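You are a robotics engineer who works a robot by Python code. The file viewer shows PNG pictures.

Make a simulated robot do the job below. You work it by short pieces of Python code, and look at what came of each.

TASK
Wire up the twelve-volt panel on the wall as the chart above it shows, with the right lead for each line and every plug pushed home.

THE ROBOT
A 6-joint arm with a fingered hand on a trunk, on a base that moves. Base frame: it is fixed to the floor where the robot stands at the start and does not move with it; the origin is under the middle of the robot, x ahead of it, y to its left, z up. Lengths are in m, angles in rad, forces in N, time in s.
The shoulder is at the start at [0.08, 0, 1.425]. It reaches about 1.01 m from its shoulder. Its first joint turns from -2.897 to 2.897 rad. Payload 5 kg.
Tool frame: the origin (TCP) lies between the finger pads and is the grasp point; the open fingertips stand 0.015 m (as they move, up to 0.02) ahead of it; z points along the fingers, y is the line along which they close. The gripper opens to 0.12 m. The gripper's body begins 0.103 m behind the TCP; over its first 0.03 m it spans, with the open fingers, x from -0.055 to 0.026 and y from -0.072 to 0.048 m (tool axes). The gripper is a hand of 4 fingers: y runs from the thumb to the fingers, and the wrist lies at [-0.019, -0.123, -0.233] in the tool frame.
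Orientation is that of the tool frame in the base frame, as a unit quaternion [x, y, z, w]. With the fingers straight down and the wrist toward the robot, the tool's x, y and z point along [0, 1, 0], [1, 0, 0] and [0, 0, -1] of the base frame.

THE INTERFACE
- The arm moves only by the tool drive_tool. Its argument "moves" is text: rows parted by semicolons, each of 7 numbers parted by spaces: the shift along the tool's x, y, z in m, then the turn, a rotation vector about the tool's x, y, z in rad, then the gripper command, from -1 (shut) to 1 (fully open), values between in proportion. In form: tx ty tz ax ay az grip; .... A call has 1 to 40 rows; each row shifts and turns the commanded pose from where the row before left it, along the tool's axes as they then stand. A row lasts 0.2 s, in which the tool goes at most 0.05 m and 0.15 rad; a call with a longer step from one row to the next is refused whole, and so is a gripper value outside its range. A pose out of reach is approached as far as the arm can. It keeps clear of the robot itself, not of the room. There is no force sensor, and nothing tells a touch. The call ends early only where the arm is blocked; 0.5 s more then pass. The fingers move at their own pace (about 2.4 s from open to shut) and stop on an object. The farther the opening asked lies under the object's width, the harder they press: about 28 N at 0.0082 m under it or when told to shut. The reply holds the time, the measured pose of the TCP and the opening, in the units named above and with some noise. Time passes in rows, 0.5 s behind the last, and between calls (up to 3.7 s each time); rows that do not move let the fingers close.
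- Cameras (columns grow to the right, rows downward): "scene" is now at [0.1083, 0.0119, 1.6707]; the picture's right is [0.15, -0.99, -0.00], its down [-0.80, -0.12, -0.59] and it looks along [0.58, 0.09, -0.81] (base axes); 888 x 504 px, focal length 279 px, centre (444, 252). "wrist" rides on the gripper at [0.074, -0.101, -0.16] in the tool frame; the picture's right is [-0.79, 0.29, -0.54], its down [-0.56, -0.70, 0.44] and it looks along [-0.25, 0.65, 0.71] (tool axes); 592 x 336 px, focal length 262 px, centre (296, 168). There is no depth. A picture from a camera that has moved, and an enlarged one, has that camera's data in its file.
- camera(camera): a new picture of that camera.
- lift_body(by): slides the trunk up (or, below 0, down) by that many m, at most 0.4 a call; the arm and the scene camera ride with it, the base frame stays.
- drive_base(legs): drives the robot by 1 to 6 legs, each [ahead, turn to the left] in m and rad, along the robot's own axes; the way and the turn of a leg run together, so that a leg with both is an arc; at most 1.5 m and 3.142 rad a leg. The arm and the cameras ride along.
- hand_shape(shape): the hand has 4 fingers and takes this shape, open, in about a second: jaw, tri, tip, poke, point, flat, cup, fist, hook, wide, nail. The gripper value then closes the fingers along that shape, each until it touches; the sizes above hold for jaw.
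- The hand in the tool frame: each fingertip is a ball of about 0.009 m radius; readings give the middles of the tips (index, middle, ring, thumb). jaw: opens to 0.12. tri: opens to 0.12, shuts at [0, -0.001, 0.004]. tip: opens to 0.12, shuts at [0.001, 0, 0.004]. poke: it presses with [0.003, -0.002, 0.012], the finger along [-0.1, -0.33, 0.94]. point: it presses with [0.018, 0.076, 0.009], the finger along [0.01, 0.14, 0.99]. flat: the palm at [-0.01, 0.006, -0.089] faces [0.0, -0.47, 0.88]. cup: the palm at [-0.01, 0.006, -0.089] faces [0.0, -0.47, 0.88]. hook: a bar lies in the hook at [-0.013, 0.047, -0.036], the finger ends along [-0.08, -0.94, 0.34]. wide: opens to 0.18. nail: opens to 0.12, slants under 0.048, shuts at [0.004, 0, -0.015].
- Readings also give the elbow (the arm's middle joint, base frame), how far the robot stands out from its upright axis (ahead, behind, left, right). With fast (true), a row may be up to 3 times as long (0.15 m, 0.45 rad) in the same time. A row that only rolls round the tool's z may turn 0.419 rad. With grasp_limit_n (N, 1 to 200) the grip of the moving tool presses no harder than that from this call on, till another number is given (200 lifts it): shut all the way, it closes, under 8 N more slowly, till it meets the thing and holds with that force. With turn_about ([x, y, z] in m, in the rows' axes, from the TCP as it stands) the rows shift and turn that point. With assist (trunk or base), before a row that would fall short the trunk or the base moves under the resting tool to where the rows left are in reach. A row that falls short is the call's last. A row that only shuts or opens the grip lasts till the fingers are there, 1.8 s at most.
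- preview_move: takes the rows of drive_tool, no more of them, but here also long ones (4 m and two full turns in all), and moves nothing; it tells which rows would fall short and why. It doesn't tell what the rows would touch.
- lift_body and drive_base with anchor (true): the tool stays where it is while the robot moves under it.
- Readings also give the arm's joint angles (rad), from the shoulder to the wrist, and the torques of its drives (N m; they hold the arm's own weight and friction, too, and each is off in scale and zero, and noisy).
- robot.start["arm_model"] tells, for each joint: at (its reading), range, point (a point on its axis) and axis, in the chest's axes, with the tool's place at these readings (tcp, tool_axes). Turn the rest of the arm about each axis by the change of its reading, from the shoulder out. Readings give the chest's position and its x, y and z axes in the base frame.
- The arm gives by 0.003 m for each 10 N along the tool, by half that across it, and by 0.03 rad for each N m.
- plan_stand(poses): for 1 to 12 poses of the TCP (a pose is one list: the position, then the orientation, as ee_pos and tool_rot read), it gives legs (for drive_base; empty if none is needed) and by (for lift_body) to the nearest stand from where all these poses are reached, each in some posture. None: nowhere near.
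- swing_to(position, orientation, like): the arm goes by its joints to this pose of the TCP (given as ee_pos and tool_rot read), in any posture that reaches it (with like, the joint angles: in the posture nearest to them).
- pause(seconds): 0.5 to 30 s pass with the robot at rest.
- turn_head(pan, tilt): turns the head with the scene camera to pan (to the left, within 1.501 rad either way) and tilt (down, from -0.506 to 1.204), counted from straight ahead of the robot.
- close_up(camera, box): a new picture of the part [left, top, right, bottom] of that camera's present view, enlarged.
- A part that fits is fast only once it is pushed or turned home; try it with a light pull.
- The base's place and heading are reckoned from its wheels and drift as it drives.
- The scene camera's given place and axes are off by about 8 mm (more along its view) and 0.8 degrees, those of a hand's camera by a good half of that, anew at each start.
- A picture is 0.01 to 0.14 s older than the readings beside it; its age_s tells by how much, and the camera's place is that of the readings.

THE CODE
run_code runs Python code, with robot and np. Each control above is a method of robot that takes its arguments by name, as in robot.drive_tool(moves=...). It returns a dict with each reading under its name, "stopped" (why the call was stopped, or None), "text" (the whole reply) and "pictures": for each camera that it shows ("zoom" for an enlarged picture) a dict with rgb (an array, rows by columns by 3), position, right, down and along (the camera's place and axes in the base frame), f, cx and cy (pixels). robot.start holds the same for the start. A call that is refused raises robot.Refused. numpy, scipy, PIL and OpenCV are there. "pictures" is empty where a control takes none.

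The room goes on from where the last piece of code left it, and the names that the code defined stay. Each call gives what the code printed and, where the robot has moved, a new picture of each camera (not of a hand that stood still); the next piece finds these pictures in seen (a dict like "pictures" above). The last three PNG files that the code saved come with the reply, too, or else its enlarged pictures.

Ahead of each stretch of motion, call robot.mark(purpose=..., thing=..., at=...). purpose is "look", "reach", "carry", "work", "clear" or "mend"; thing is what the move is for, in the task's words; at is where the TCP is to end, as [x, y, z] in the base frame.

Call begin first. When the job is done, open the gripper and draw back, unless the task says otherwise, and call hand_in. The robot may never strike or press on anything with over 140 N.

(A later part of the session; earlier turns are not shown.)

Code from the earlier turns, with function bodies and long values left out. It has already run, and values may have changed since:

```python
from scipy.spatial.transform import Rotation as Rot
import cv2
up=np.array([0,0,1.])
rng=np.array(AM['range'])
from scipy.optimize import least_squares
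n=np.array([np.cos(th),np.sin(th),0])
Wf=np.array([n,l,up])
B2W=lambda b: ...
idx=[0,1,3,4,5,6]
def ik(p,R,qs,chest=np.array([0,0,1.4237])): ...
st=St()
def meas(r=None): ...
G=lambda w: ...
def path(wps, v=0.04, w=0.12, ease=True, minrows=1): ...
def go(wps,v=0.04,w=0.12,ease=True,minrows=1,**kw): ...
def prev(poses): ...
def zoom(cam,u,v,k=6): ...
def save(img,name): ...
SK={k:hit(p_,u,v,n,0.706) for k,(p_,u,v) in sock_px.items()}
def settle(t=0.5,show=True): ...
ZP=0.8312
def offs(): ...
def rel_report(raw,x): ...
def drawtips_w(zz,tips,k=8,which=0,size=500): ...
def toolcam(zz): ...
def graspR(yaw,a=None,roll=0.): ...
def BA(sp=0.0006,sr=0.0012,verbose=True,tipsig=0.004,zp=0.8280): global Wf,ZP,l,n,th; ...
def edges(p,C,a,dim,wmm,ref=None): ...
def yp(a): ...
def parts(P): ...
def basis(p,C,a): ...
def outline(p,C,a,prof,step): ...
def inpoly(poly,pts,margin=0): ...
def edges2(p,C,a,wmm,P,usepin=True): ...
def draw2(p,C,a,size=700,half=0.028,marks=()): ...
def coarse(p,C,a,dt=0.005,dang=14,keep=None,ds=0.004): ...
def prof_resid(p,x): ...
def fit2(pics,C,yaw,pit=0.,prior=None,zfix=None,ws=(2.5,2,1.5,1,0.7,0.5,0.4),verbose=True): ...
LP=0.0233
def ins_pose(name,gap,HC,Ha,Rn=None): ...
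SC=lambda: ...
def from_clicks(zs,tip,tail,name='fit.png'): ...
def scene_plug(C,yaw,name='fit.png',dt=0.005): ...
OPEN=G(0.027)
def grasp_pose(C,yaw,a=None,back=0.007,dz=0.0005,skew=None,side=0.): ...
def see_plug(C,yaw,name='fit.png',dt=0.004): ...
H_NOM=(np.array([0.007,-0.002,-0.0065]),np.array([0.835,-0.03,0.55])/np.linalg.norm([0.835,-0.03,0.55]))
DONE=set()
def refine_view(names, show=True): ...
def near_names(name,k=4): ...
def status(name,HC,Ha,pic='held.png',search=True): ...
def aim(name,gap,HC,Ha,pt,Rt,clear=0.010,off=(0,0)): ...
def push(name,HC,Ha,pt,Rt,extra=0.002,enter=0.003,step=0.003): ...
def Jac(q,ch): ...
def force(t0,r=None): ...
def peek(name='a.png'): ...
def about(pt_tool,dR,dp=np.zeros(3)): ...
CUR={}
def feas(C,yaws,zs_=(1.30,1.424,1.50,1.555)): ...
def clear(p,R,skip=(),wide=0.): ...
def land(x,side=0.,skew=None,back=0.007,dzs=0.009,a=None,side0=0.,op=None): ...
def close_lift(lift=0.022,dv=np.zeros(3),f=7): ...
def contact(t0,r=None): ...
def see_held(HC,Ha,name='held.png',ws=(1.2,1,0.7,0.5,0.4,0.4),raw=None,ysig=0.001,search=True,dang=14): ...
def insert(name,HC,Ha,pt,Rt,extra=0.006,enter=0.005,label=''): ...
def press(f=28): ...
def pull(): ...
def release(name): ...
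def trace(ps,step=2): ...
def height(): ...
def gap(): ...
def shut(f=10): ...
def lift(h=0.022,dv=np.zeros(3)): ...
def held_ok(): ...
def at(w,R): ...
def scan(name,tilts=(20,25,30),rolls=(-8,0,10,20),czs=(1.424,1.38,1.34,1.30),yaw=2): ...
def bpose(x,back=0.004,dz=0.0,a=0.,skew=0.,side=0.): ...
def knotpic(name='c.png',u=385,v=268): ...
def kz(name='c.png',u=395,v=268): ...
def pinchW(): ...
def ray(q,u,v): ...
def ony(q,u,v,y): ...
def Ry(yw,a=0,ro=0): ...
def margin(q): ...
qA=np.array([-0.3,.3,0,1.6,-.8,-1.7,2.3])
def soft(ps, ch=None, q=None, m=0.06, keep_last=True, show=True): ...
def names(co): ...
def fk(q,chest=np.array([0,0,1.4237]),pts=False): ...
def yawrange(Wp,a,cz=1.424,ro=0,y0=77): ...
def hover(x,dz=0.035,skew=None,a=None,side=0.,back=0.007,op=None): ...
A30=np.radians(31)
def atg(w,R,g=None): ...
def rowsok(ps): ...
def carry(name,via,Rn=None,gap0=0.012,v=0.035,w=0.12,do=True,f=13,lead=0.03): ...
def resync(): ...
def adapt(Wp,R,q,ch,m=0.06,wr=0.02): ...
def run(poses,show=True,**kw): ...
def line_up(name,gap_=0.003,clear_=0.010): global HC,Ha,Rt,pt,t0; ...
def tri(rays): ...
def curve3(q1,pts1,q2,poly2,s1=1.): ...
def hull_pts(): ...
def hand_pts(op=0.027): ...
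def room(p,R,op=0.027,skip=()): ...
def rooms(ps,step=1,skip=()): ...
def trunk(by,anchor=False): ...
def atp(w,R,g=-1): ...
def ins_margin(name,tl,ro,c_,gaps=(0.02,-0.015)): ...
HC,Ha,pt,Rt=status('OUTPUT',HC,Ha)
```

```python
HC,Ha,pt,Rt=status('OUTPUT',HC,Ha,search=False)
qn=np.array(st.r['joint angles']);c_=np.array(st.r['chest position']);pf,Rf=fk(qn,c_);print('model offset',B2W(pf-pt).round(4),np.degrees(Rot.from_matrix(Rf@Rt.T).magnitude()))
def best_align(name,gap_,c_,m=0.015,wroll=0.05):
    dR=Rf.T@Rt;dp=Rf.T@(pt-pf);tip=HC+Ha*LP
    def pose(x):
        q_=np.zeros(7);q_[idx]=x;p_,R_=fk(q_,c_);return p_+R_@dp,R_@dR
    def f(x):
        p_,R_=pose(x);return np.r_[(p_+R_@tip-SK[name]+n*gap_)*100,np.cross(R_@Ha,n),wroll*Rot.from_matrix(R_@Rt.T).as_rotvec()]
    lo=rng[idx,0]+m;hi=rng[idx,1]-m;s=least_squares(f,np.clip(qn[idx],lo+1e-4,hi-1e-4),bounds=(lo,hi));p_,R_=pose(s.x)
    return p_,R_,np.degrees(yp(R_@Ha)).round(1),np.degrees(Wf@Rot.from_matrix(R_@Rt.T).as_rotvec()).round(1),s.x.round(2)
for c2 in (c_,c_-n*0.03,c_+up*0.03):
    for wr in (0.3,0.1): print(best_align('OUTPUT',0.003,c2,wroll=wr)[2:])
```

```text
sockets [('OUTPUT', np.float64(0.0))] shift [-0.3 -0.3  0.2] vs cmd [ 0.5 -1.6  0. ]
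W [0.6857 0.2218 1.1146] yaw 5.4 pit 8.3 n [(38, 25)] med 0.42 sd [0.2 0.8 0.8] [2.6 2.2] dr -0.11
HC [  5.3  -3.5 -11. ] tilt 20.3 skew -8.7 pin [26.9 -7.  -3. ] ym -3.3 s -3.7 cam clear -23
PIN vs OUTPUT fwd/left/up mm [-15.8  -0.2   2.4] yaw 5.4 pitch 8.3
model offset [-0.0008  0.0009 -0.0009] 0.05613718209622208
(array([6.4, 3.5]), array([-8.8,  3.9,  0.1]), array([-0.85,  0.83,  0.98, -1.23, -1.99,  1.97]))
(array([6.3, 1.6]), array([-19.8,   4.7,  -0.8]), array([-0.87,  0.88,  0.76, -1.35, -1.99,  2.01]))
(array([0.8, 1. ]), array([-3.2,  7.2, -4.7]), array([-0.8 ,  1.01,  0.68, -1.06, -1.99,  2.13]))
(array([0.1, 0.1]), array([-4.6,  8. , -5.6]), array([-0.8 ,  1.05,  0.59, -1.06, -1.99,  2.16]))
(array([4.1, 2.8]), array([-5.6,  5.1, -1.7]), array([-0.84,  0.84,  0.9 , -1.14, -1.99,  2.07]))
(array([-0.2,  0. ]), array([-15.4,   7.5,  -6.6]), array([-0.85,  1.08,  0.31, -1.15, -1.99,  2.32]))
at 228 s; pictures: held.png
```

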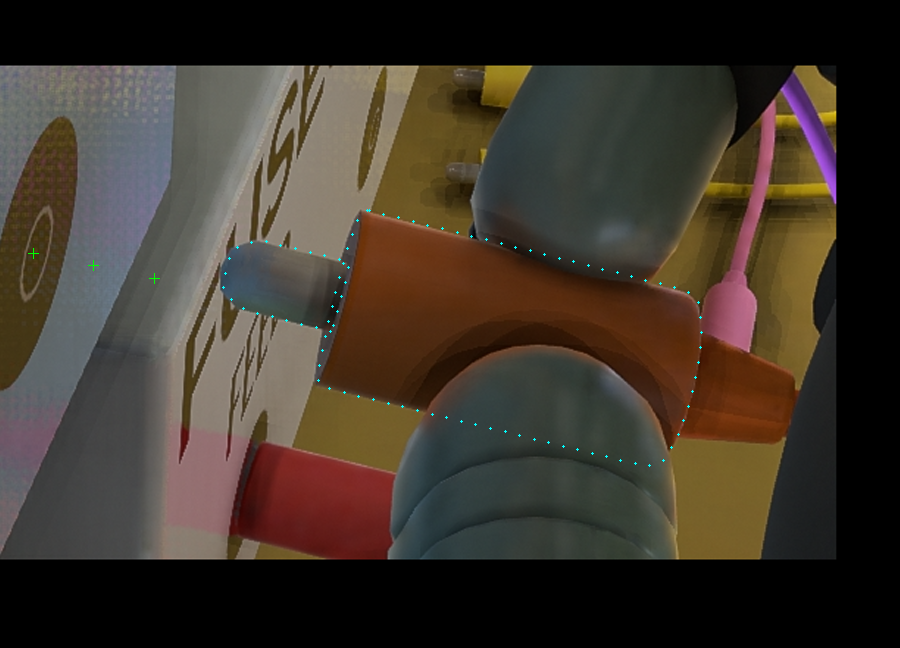

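```python
p_,R_,a1,a2,a3=best_align('OUTPUT',0.0035,c_,m=0.02,wroll=0.35);print(a1,a2,a3,room(p_,R_,0.008))
go([(st.p+(p_-pt),R_@Rt.T@st.R,-1)],v=0.005,w=0.04,ease=False);settle(0.5,False);t0=st.r['joint torques']
HC,Ha,pt,Rt=status('OUTPUT',HC,Ha,search=False)
```

```text
[6.8 4.1] [-7.5  3.4  0.7] [-0.85  0.81  1.02 -1.21 -1.99  1.97] {'charger': 20}
t 228.7 W [0.6973 0.2146 1.1059] err mm [ 0.3 -0.1  1.6] rot err [ 0.0026 -0.0075 -0.0021] open 0.0049 q [-0.85  0.82  0.    1.01 -1.21 -2.    1.97] chestz 1.4379
sockets [('OUTPUT', np.float64(0.4))] shift [ 0.1  0.1 -0.4] vs cmd [-1.1 -0.6  1.4]
W [0.696  0.2221 1.1159] yaw 5.0 pit 4.3 n [(40, 25)] med 0.58 sd [0.2 0.8 0.6] [2.3 1.6] dr -0.14
HC [  5.2  -3.8 -11. ] tilt 20.0 skew -7.6 pin [26.9 -6.8 -3.1] ym -3.3 s -3.6 cam clear -22
PIN vs OUTPUT fwd/left/up mm [-4.9  0.5  1.4] yaw 5.0 pitch 4.3
at 229 s; pictures: scene, wrist, held.png
```

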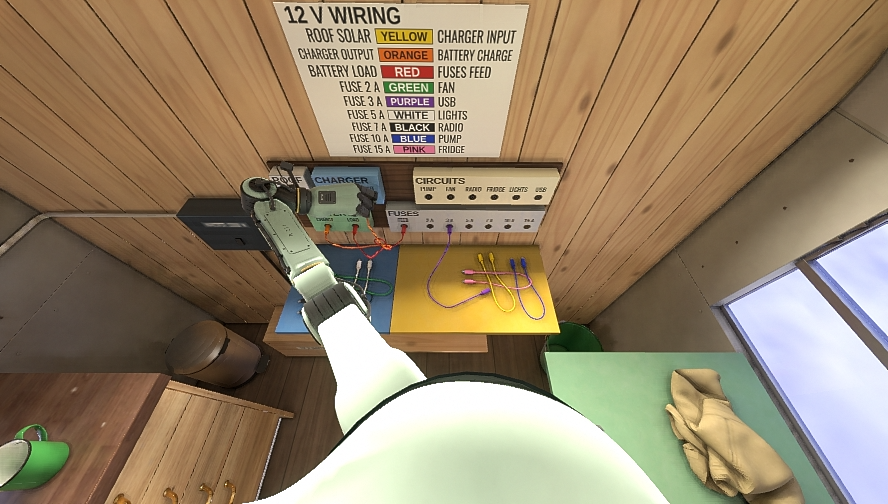

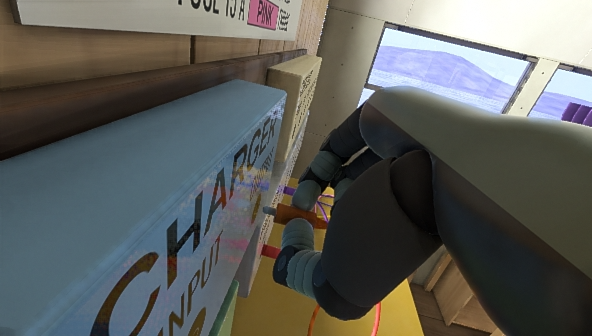

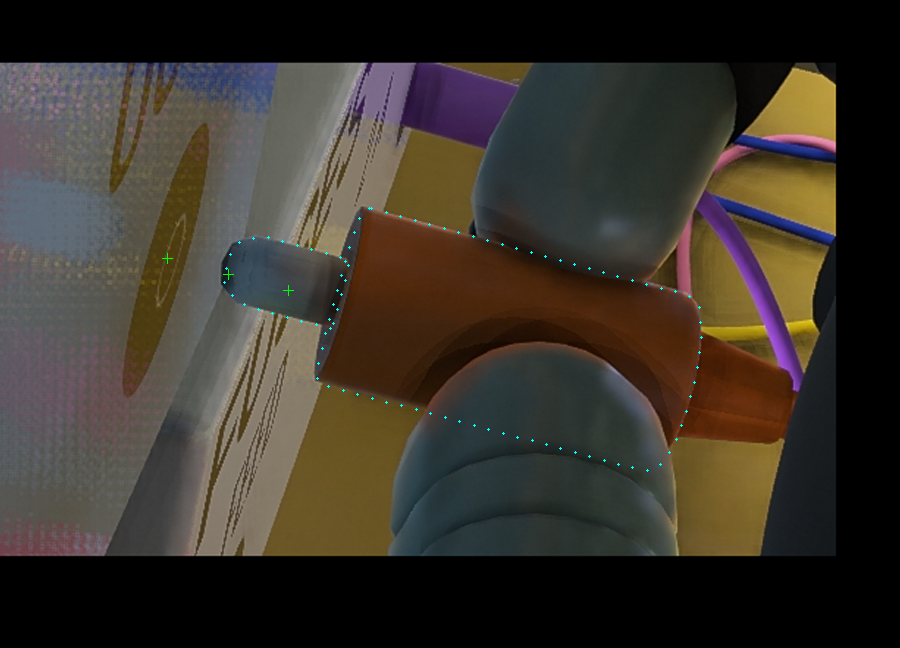

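```python
F=insert('OUTPUT',HC,Ha,pt,Rt,extra=0.009,label='orange')
if F[0]<5.5: press()
```

```text
entered [5.2 0.7 1. ] [-0.9  0.1  1.7]
pressed [16.3  3.5  2.8] [-6.3 -0.1  1.1] [0.005, 0.0098, -0.0135] [0.0002, -0.0149, -0.017]
at 232 s; pictures: scene, wrist, b.png, a.png
```

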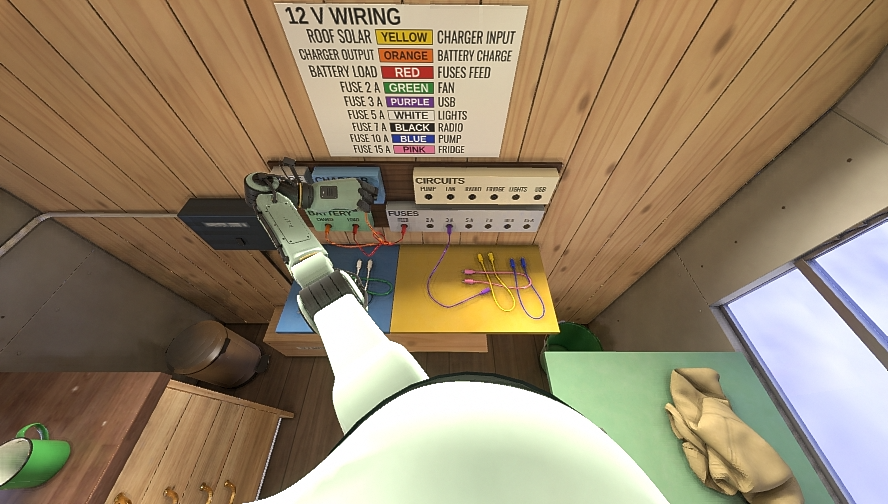

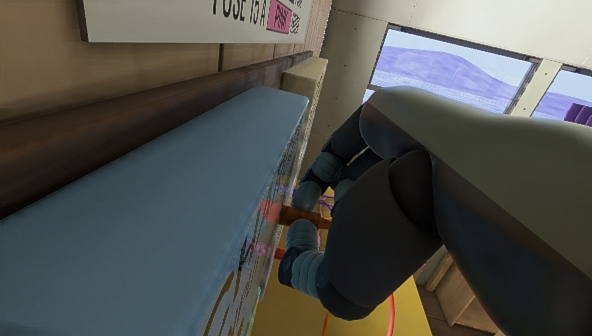

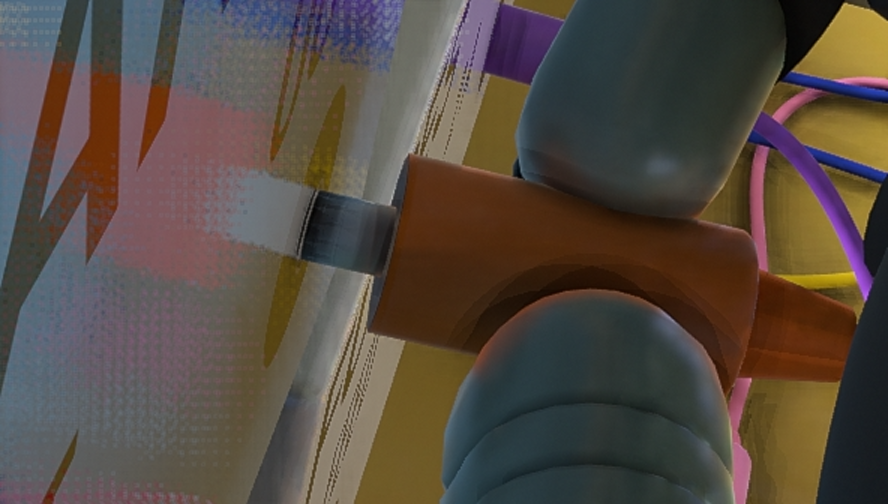

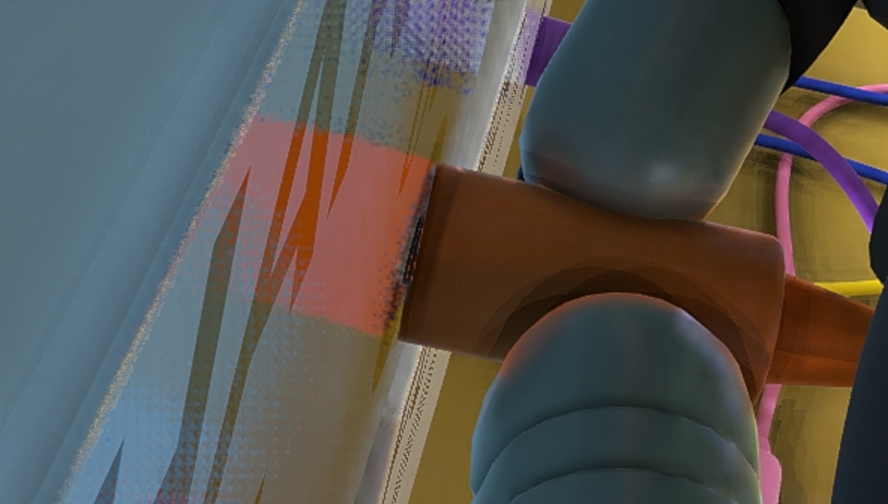

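```python
st.home=st.p+n*0.002;press()
def pull(d=0.003):
    e=B2W(meas()[0]-st.p)[0]
    go([(st.p+n*(e-d),st.R,-1)],v=0.004,ease=False,show=False);print('pull',force(t0),(B2W(meas()[0]-st.p)*1000).round(1));peek('b.png')
pull()
```

```text
pressed [18.4  2.4  2.5] [-7.8 -0.9  1.2] [0.005, 0.0098, -0.0135] [-0.0011, -0.0154, -0.0165]
pull [-0.8  1.2  3.3] [ 0.9 -0.6  1.4]
at 233 s; pictures: scene, wrist, a.png, b.png
```

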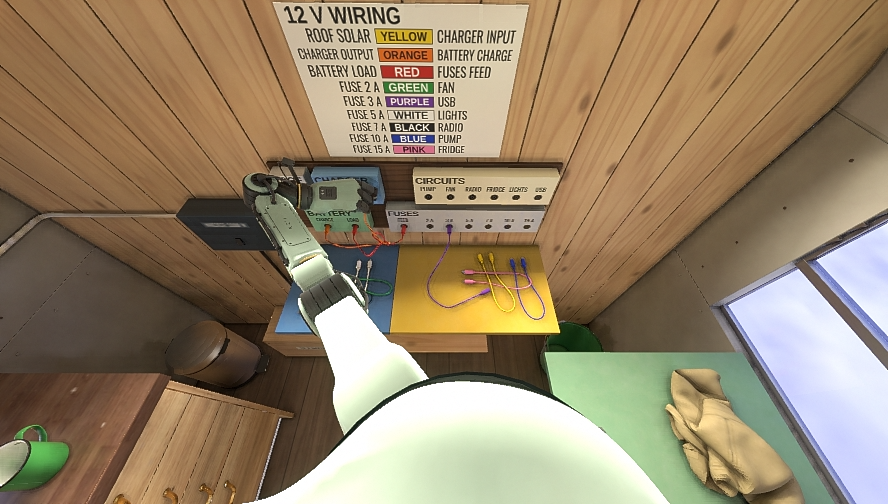

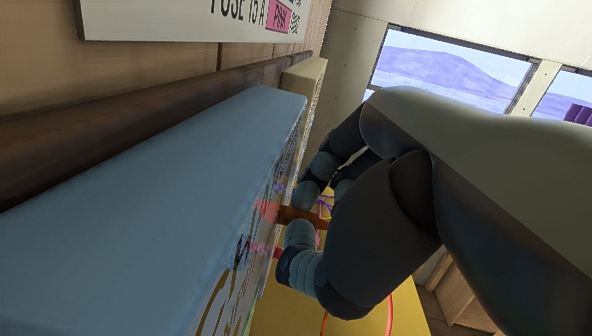

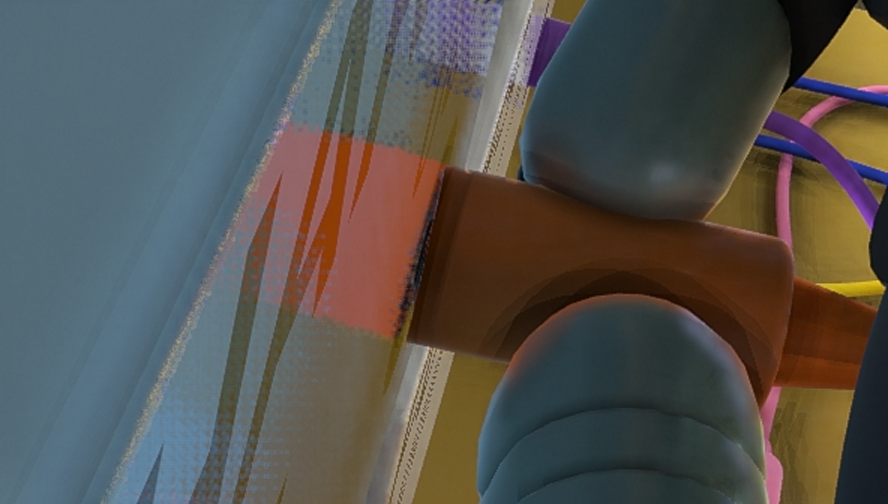

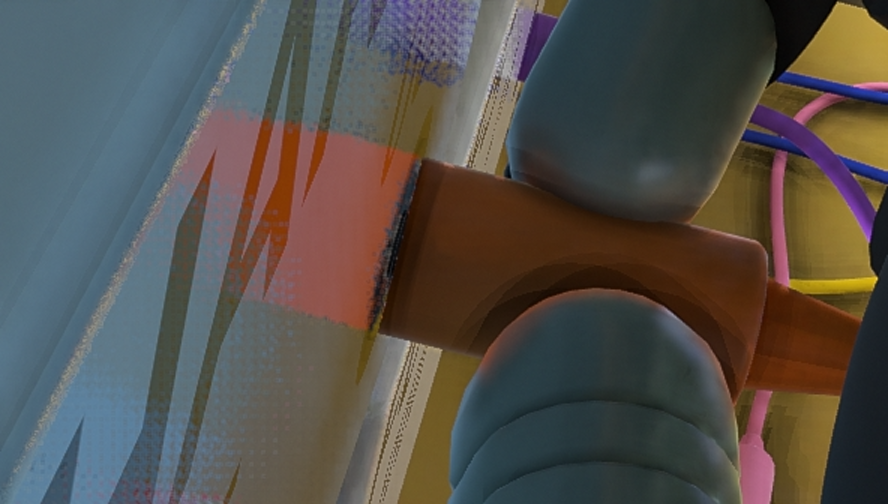

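```python
go([(st.p-n*0.003,st.R,-1)],v=0.003,ease=False,show=False);print('pull',force(t0),(B2W(meas()[0]-st.p)*1000).round(1));peek('b.png')
```

```text
pull [-5.7 -0.5  1.6] [4.5 0.1 0.4]
at 234 s; pictures: scene, wrist, b.png
```

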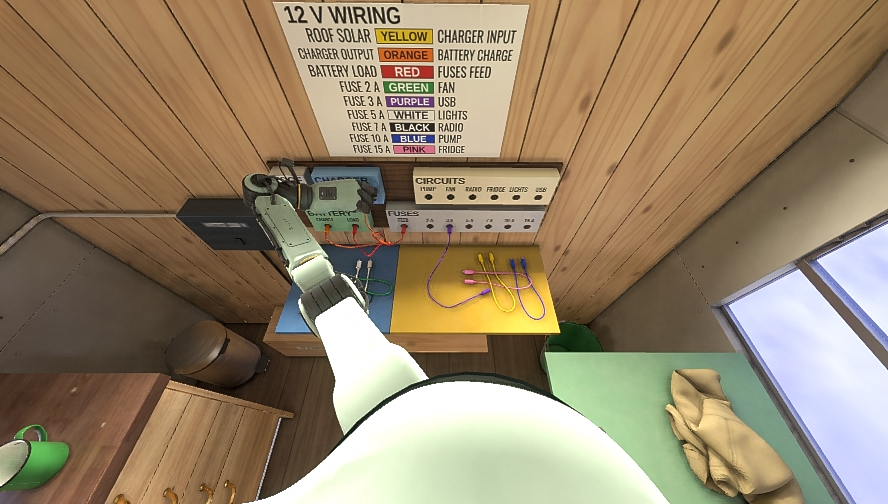

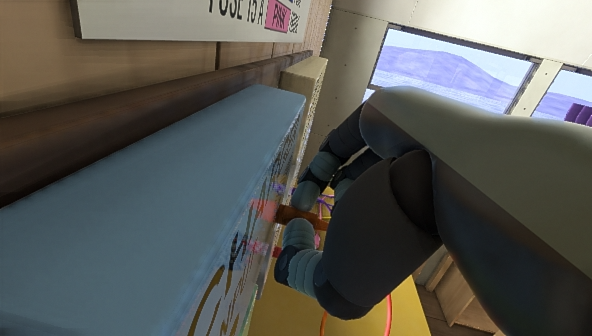

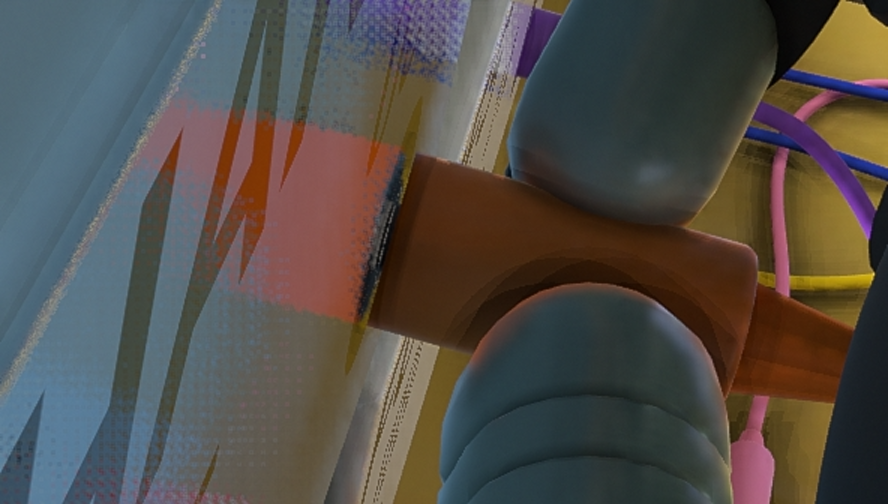

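```python
go([(st.p+n*0.011,st.R,-1)],v=0.004,ease=False,show=False);print('press',force(t0),(B2W(meas()[0]-st.p)*1000).round(1));peek('a.png')
def release(name,e=None):
    e=B2W(meas()[0]-st.p)[0] if e is None else e
    robot.mark(purpose='clear',thing='plug in '+name,at=(st.p+up*0.03-n*0.022).round(3).tolist())
    run([(st.p+n*e,st.R,st.g)],show=False);run([(st.p,st.R,OPEN)],show=False)
DONE.add('OUTPUT');release('OUTPUT');peek('b.png')
zs=zoom('scene',500,280,6);save(zs['rgb'],'c.png')
```

```text
press [12.3  2.2  2.1] [-5.8  1.   1.5]
at 237 s; pictures: scene, wrist, a.png, b.png, c.png
```

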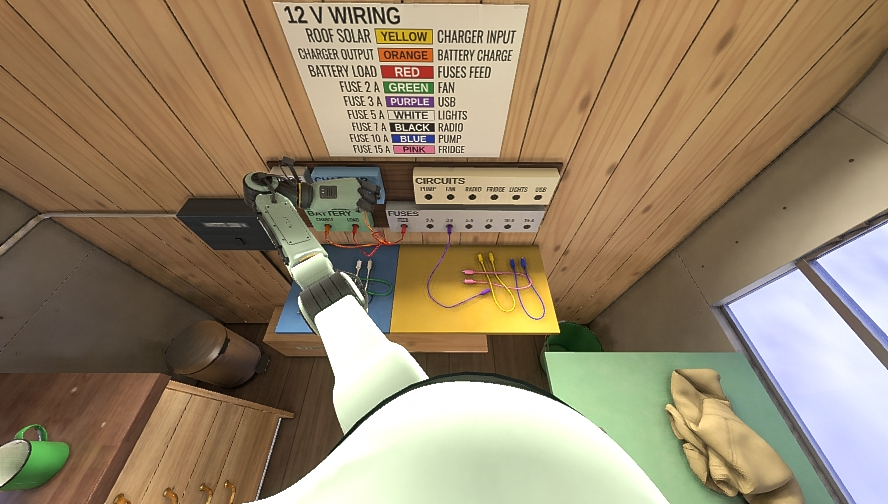

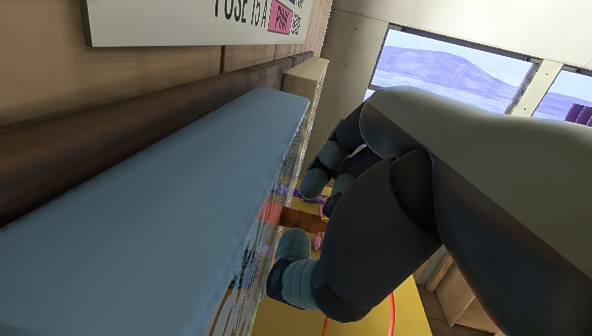

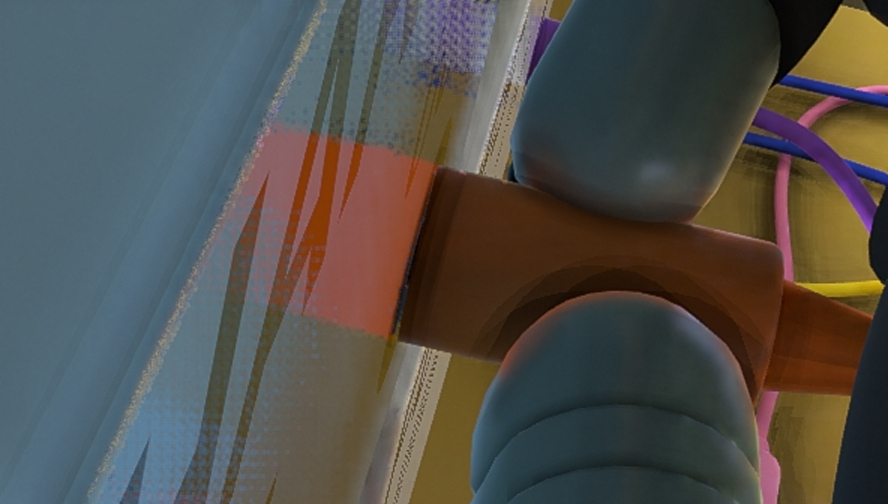

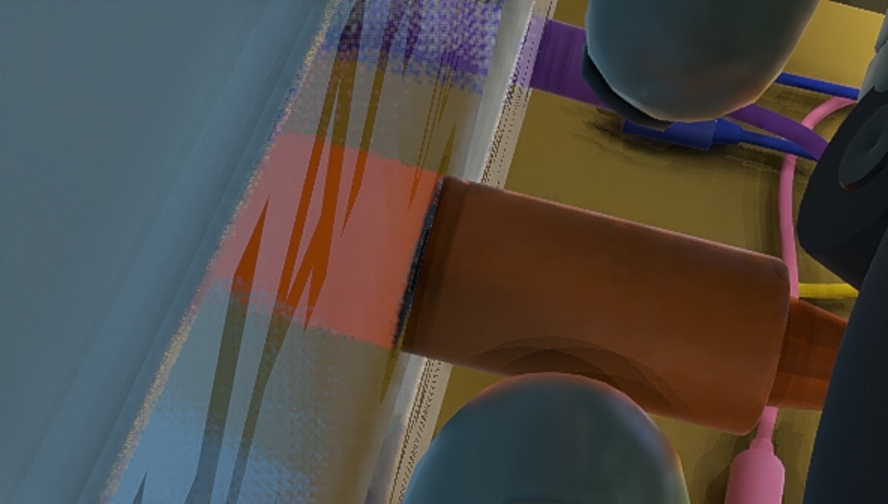

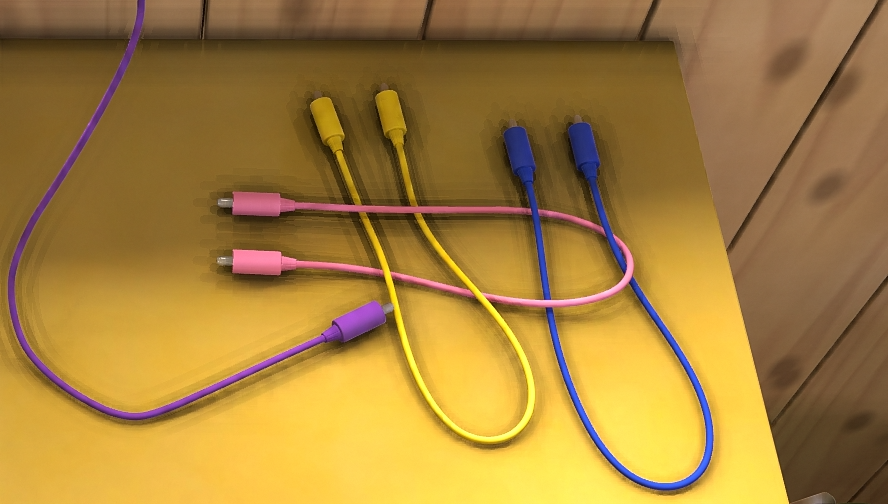

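```python
for k in ('blue1','blue2','pink1','pink2','yellow1','yellow2'): CUR[k]=scene_plug(CUR[k][:3],CUR[k][3],None)
CUR['purple2']=from_clicks(zs,(395,308),(326,339),None);CUR.pop('purple1',None);CUR.pop('orange1',None)
A28=np.radians(28);xb=CUR['blue1']
w0=pinchW();h=hover(xb,0.028,a=A28,back=0.005)
wps=[atg(w0+[-0.022,0,0.028],st.R),atg([0.63,0.12,1.15],Ry(3,34,-12)),atg([0.61,-0.10,1.05],Ry(10,32,-3)),atg([0.645,-0.24,0.91],Ry(15,28)),h]
ps=soft(path(wps,v=0.04,w=0.12),m=0.015);rooms(ps);print(rowsok(ps),prev(ps))
for sd in (0,0.008,0.012): print(sd,clear(*grasp_pose(xb[:3],xb[3],a=A28,back=0.005,side=sd),skip=('blue1',)))
```

```text
W [ 0.6845 -0.2547  0.8281] yaw 4.5 pit -0.0 n [(53, 9)] med 0.17 sd [0.4 0.2 0. ] [1.  0.1] dr 0.02
W [ 0.6877 -0.2946  0.8281] yaw 1.9 pit -0.0 n [(53, 11)] med 0.18 sd [0.4 0.2 0. ] [1.  0.1] dr 0.02
W [ 0.6462 -0.0914  0.8281] yaw 87.5 pit 0.0 n [(55, 15)] med 0.12 sd [0.2 0.4 0. ] [1.1 0.1] dr 0.06
W [ 0.6064 -0.0897  0.8281] yaw 87.4 pit 0.0 n [(56, 16)] med 0.12 sd [0.2 0.3 0. ] [1.  0.1] dr 0.06
W [ 0.7061 -0.1386  0.8281] yaw 12.8 pit -0.0 n [(51, 9)] med 0.21 sd [0.5 0.2 0. ] [1.1 0.1] dr 0.03
W [ 0.7116 -0.1786  0.8281] yaw 6.6 pit -0.0 n [(51, 9)] med 0.13 sd [0.5 0.2 0. ] [1.  0.1] dr -0.03
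W [ 0.5677 -0.146   0.8281] yaw -62.5 pit -0.0 n [(58, 13)] med 0.16 sd [0.2 0.3 0. ] [0.9 0.1] dr 0.07
lean [1, 3, 1, 0, 0, 0, 0, 0, 0, 0, 0, 0, 0, 0, 0, 0, 0, 0, 0] max dq [0.1  0.12 0.   0.26 0.1  0.09 0.1 ] end q [ 0.18  0.24  0.    1.39 -0.38 -0.93  1.27]
clearances (mm,row) {'charger': (13, 0), 'OUTPUT': (4, 0)}
True every row is in reach
fingertips at the last pose, as now bent (base frame): [[0.722, -0.17, 0.856], [0.681, -0.158, 0.885], [0.657, -0.164, 0.883], [0.702, -0.128, 0.856]]
0 [('blue2', 'idx', 1.7), ('blue2', 'idxm', -6.1), ('blue2', 'idxD', -6.2), ('blue2', 'midP', -2.2)]
0.008 [('blue2', 'idxm', 1.3), ('blue2', 'idxD', -4.0), ('blue2', 'midP', 1.6)]
0.012 [('blue2', 'idxD', -1.3)]
at 237 s; pictures: scene, wrist, 687_zoom.png, 689_zoom.png, 691_zoom.png
```

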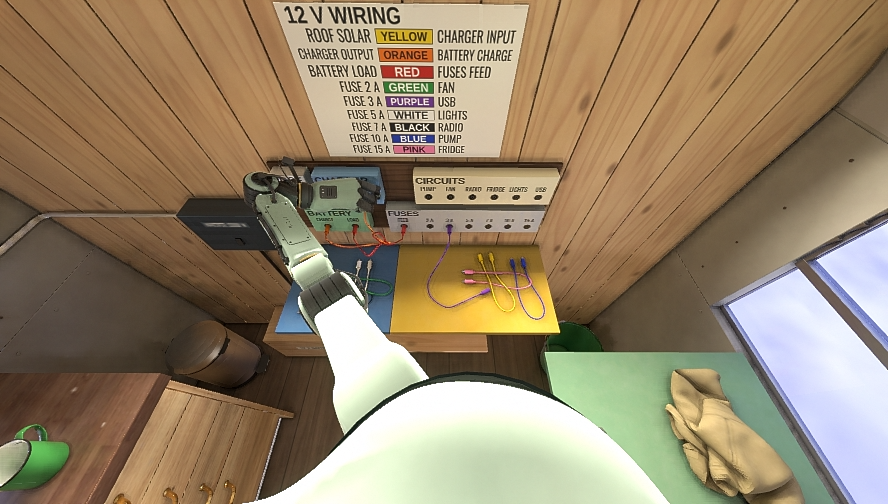

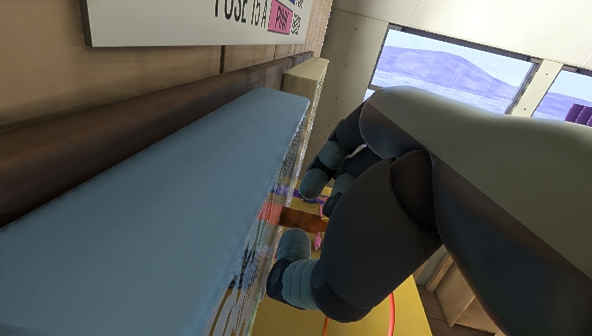

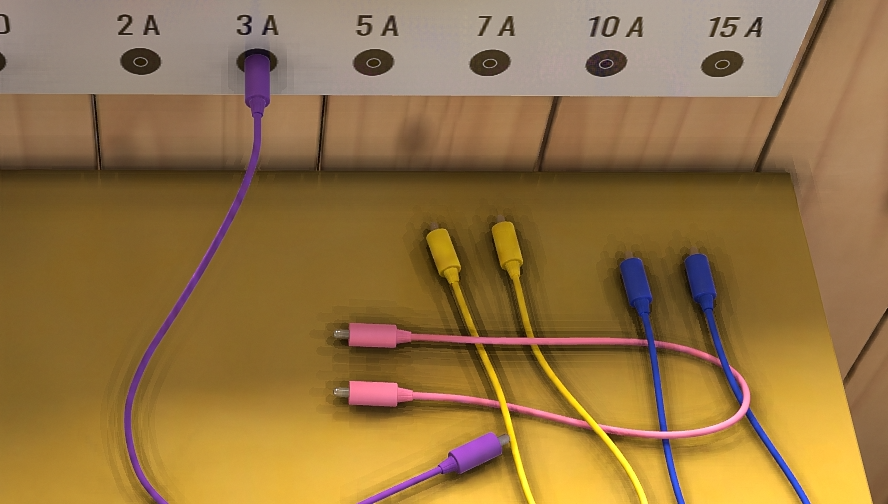

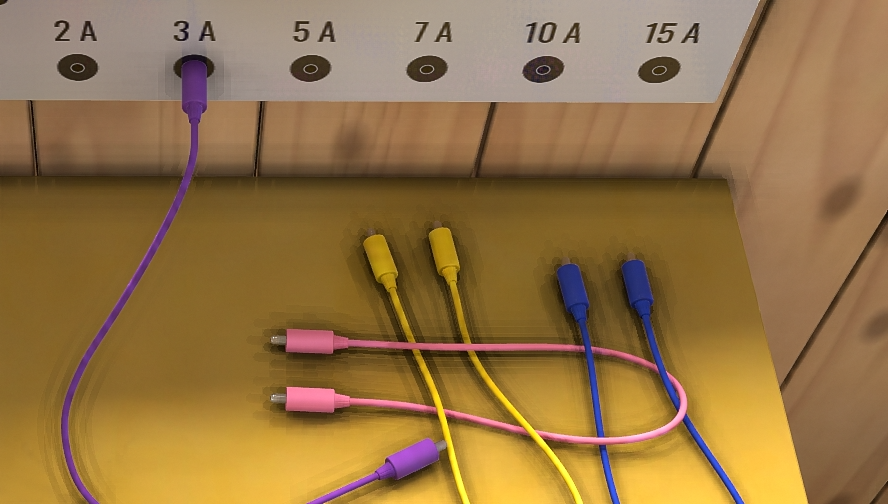

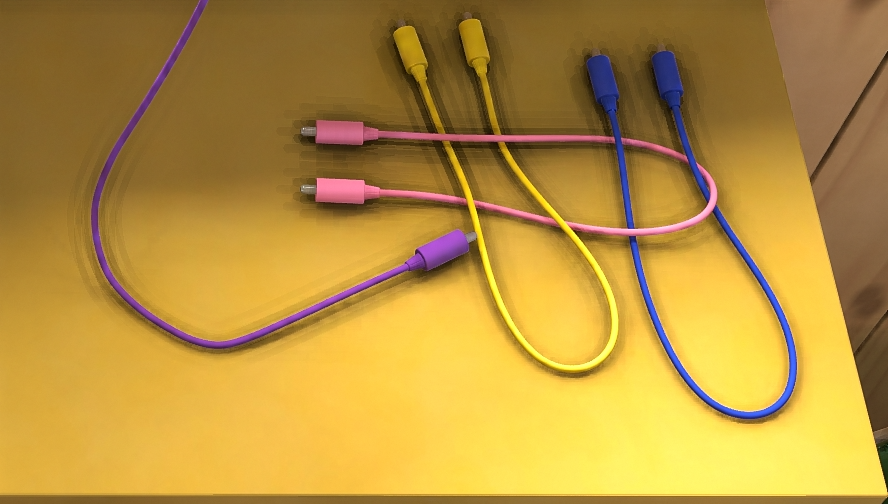

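```python
robot.mark(purpose='reach',thing='blue plug that lies over the pink lead',at=grasp_pose(xb[:3],xb[3],a=A28,back=0.005,side=0.014)[0].round(3).tolist())
h=hover(xb,0.024,a=A28,back=0.005,side=0.003);wps[-1]=h
ps=soft(path(wps,v=0.04,w=0.12),m=0.015,show=False)
run(ps)
xb,raw=see_plug(xb[:3],xb[3],'fit.png');rel_report(raw,xb);height()
```

```text
t 241.7 W [ 0.685  -0.2523  0.8363] err mm [ 1.5 -0.8  0.1] rot err [-0.0022 -0.0004  0.004 ] open 0.0278 q [ 0.18  0.24  0.    1.38 -0.38 -0.92  1.27] chestz 1.4372
W [ 0.6848 -0.2542  0.8281] yaw 4.8 pit -0.0 n [(67, 24)] med 0.16 sd [0.1 0.1 0. ] [0.4 0.1] dr 0.01
tip 0 fwd/left/up mm [  0.8 -20.8  23.5]
tip 3 fwd/left/up mm [-9.2 26.  23.2]
pinch height over plug axis 23.7 [-2.06, 20.34, -1.3, 12.96, -0.94, 1.35, -0.25]
at 242 s; pictures: scene, wrist, fit.png
```

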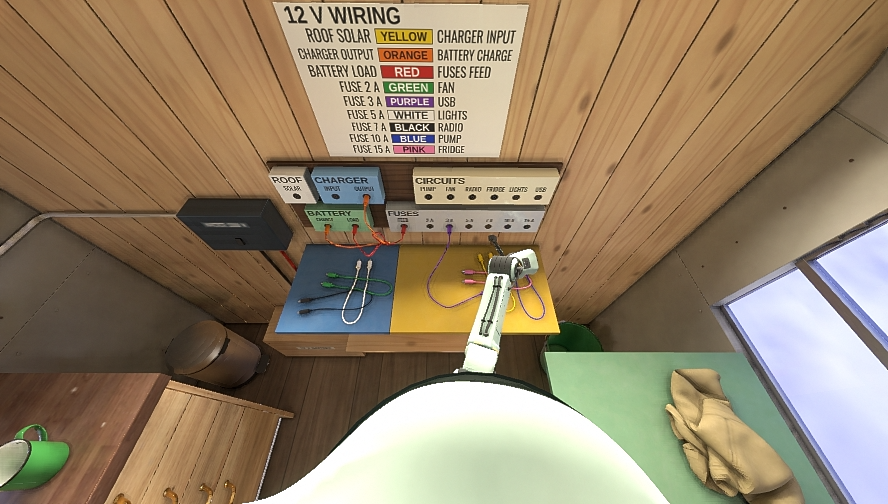

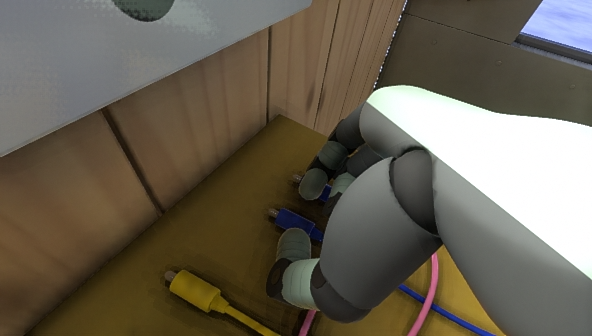

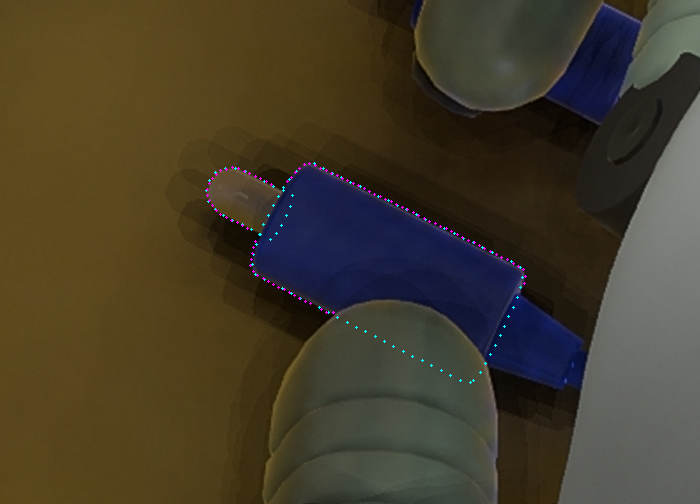

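```python
print(clear(*grasp_pose(xb[:3],xb[3],a=A28,back=0.005,side=0.014),skip=('blue1',)))
land(xb,side=0.014,side0=0.003,a=A28,back=0.005)
if height()<6.5 and shut():
    w0=pinchW()
    robot.mark(purpose='carry',thing='blue plug, back inside the pink loop to undo the weave',at=atg([0.617,-0.238,ZP+0.004],st.R)[0].round(3).tolist())
    go([atg(w0+[-0.003,0,0.012],st.R),atg(w0+[-0.02,0.001,0.018],st.R),atg([0.63,-0.238,ZP+0.018],Ry(8,26))],v=0.01)
    HC,Ha=see_held(*H_NOM,'held.png')
```

```text
[('blue2', 'idxD', 0.5)]
t 242.9 W [ 0.6848 -0.2405  0.8155] err mm [ 1.8 -0.5  2.8] rot err [-0.0132 -0.0029  0.0017] open 0.0264 q [ 0.15  0.24  0.    1.33 -0.44 -0.87  1.34] chestz 1.4381
pinch height over plug axis 3.3 [-1.94, 19.57, -0.86, 11.4, -1.06, 0.7, -0.58]
pinch height over plug axis 2.8 [-1.94, 19.57, -0.86, 11.4, -1.06, 0.7, -0.58]
shut 0.7 s, tips apart 34.3
tips apart 25.6
t 246.7 W [ 0.6353 -0.2372  0.8286] err mm [ 1.5  0.8 -1.5] rot err [0.0048 0.0011 0.0002] open 0.0057 q [ 0.13  0.14  0.    1.52 -0.48 -1.04  1.42] chestz 1.4392
W [ 0.6352 -0.2341  0.8415] yaw 10.8 pit -0.3 n [(42, 26)] med 0.35 sd [0.2 0.4 0.7] [0.9 1.3] dr -0.09
HC [  5.6  -4.2 -11.3] tilt 26.5 skew -2.8 pin [26.5 -5.3 -0.9] ym -4.0 s -4.1 cam clear 4
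at 247 s; pictures: scene, wrist, held.png
```

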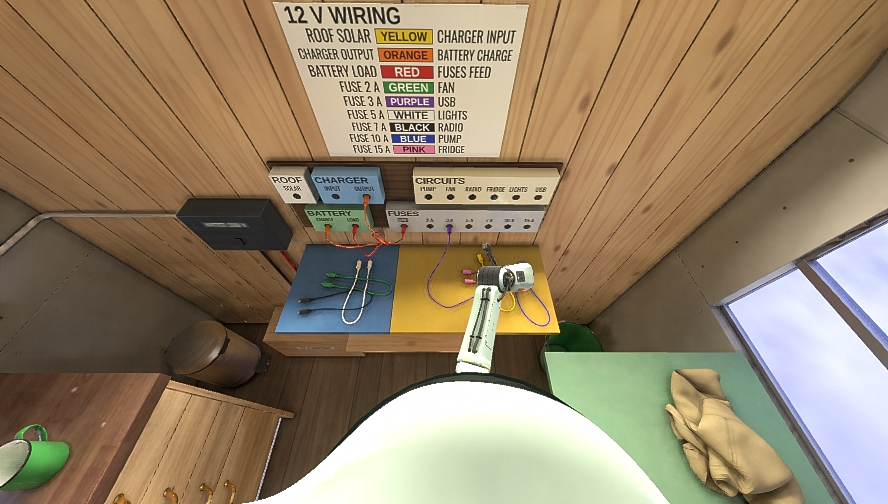

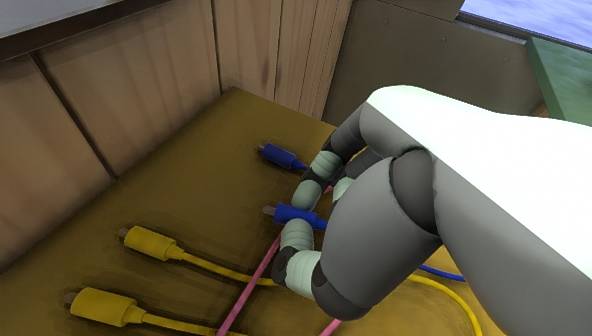

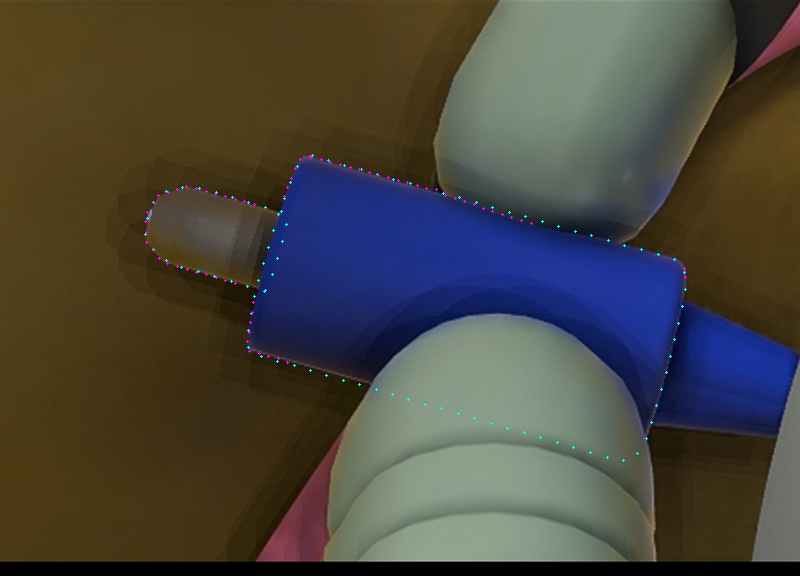

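```python
go([atg([0.612,-0.239,ZP+0.013],Ry(6,25)),atg([0.608,-0.24,ZP+0.0075],Ry(5,25))],v=0.008,ease=False);height()
robot.mark(purpose='clear',thing='blue plug laid inside the pink loop',at=(st.p+up*0.04).round(3).tolist())
run([(st.p,st.R,G(0.024))],show=False)
raw=zoom('wrist',296,212,3);save(cv2.resize(raw['rgb'],None,fx=1.5,fy=1.5),'a.png')
xp=CUR['pink1']
for sd in (0,-0.012,-0.018): print(sd,clear(*grasp_pose(xp[:3],xp[3],a=A30,back=0.005,side=sd),skip=('pink1',)))
```

```text
t 248.0 W [ 0.613  -0.2413  0.8199] err mm [ 1.4 -1.1  0.4] rot err [-0.0016 -0.0062 -0.0012] open 0.0054 q [ 0.13  0.1   0.    1.54 -0.53 -1.07  1.48] chestz 1.4392
pinch height over plug axis 7.8 [-2.66, 16.79, -1.68, 12.7, -1.32, 0.87, -0.16]
0 [('pink2', 'thb', -0.4), ('pink2', 'thbm', -9.3), ('pink2', 'thbI', 1.7), ('yellow1', 'rngP', -5.4)]
-0.012 [('pink2', 'thbm', 0.7), ('pink2', 'thbI', -0.2), ('yellow1', 'rngm', -3.1), ('yellow1', 'rngP', -9.0)]
-0.018 [('pink2', 'thbI', 1.5), ('yellow1', 'rngm', -7.0), ('yellow1', 'rngP', -9.2)]
at 249 s; pictures: scene, wrist, a.png
```

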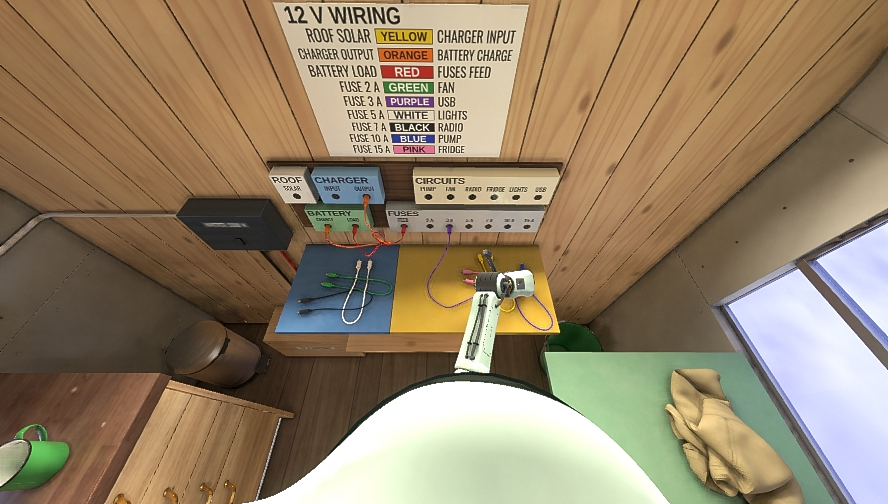

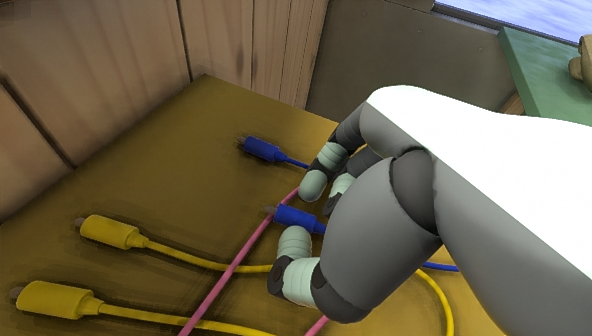

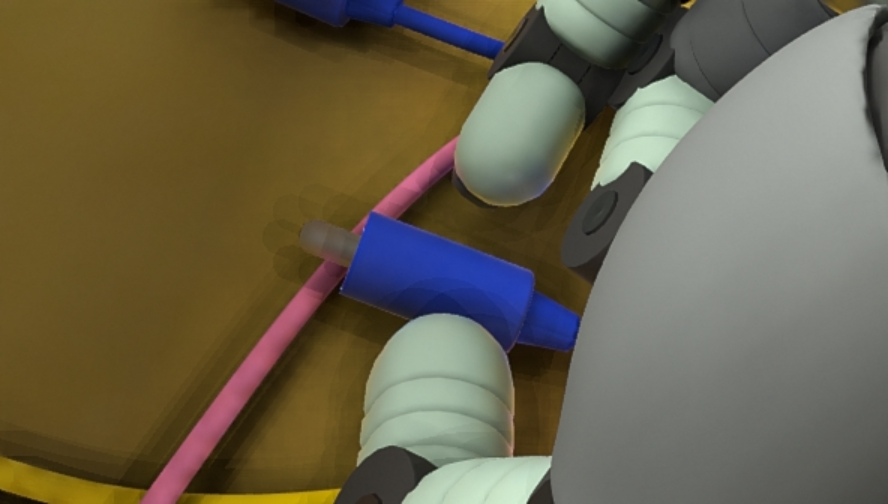

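```python
for tl in (24,27,30):
    for sk in (-15,-5,10):
        print(tl,sk,[(sd,clear(*grasp_pose(xp[:3],xp[3],a=np.radians(tl),skew=np.radians(sk),back=0.004,side=sd,dz=0.003),skip=('pink1',))) for sd in (-0.010,-0.015)])
```

```text
24 -15 [(-0.01, [('pink2', 'thbm', -0.8), ('pink2', 'thbI', -0.8)]), (-0.015, [('pink2', 'thbI', -0.6), ('yellow1', 'rngP', 2.6)])]
24 -5 [(-0.01, [('pink2', 'thbm', -1.2), ('pink2', 'thbI', -0.8), ('yellow1', 'rngP', -0.6)]), (-0.015, [('pink2', 'thbI', -0.6), ('yellow1', 'rngP', -2.3)])]
24 10 [(-0.01, [('pink2', 'thbm', -0.1), ('pink2', 'thbI', 0.8), ('yellow1', 'rngP', -4.8)]), (-0.015, [('pink2', 'thbI', 1.5), ('yellow1', 'rngm', 2.0), ('yellow1', 'rngP', -5.8)])]
27 -15 [(-0.01, [('pink2', 'thbm', -1.0), ('pink2', 'thbI', -1.2)]), (-0.015, [('pink2', 'thbI', -1.0), ('yellow1', 'rngP', 1.5)])]
27 -5 [(-0.01, [('pink2', 'thbm', -1.3), ('pink2', 'thbI', -1.1), ('yellow1', 'rngP', -2.3)]), (-0.015, [('pink2', 'thbI', -1.0), ('yellow1', 'rngP', -4.7)])]
27 10 [(-0.01, [('pink2', 'thbm', -0.1), ('pink2', 'thbI', 0.8), ('yellow1', 'rngm', 2.1), ('yellow1', 'rngP', -6.6)]), (-0.015, [('pink2', 'thbI', 1.6), ('yellow1', 'rngm', -0.5), ('yellow1', 'rngP', -8.1)])]
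30 -15 [(-0.01, [('pink2', 'thbm', -1.1), ('pink2', 'thbI', -1.6)]), (-0.015, [('pink2', 'thbI', -1.5), ('yellow1', 'midP', 2.1), ('yellow1', 'rngP', 0.8)])]
30 -5 [(-0.01, [('pink2', 'thbm', -1.5), ('pink2', 'thbI', -1.6), ('yellow1', 'rngP', -3.6)]), (-0.015, [('pink2', 'thbm', 3.0), ('pink2', 'thbI', -1.5), ('yellow1', 'rngP', -6.9)])]
30 10 [(-0.01, [('pink2', 'thbm', -0.2), ('pink2', 'thbI', 0.9), ('yellow1', 'rngm', 0.4), ('yellow1', 'rngP', -7.3)]), (-0.015, [('pink2', 'thbI', 1.7), ('yellow1', 'rngm', -2.8), ('yellow1', 'rngP', -9.1)])]
at 249 s; pictures: none, as the robot has not moved
```

```python
A26=np.radians(26.5);SKp=np.radians(-15)
w0=pinchW();h=hover(xp,0.024,a=A26,back=0.005,side=-0.003,skew=SKp)
wps=[atg(w0+[0,0,0.028],st.R,OPEN),atg([0.628,-0.17,0.878],Ry(38,26),OPEN),atg([0.647,-0.103,0.866],Ry(68,26),OPEN),h]
ps=soft(path(wps,v=0.028,w=0.125),m=0.03);rooms(ps)
robot.mark(purpose='reach',thing='pink plug for 15 A',at=grasp_pose(xp[:3],xp[3],a=A26,back=0.005,side=-0.013,skew=SKp)[0].round(3).tolist())
run(ps)
xp,raw=see_plug(xp[:3],xp[3],'fit.png');rel_report(raw,xp);height()
```

```text
lean [0, 0, 0, 0, 0, 0, 0, 0, 0, 0, 0, 0] max dq [0.03 0.03 0.   0.05 0.11 0.05 0.16] end q [ 0.21  0.17  0.    1.49  0.47 -1.03 -0.01]
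clearances (mm,row) {}
t 251.9 W [ 0.6514 -0.0932  0.8367] err mm [ 0.7 -0.2  0.6] rot err [ 0.0008 -0.0023  0.0016] open 0.0265 q [ 0.21  0.17  0.    1.5   0.48 -1.03 -0.02] chestz 1.4392
W [ 0.6455 -0.0865  0.8281] yaw 85.0 pit -0.0 n [(73, 27)] med 0.10 sd [0.1 0.1 0. ] [0.3 0.1] dr -0.05
tip 0 fwd/left/up mm [-13.  -26.4  23.3]
tip 3 fwd/left/up mm [-5.3 18.7 25. ]
pinch height over plug axis 24.0 [-2.8, 18.91, -1.24, 12.79, 0.58, 0.89, -0.2]
at 252 s; pictures: scene, wrist, fit.png
```

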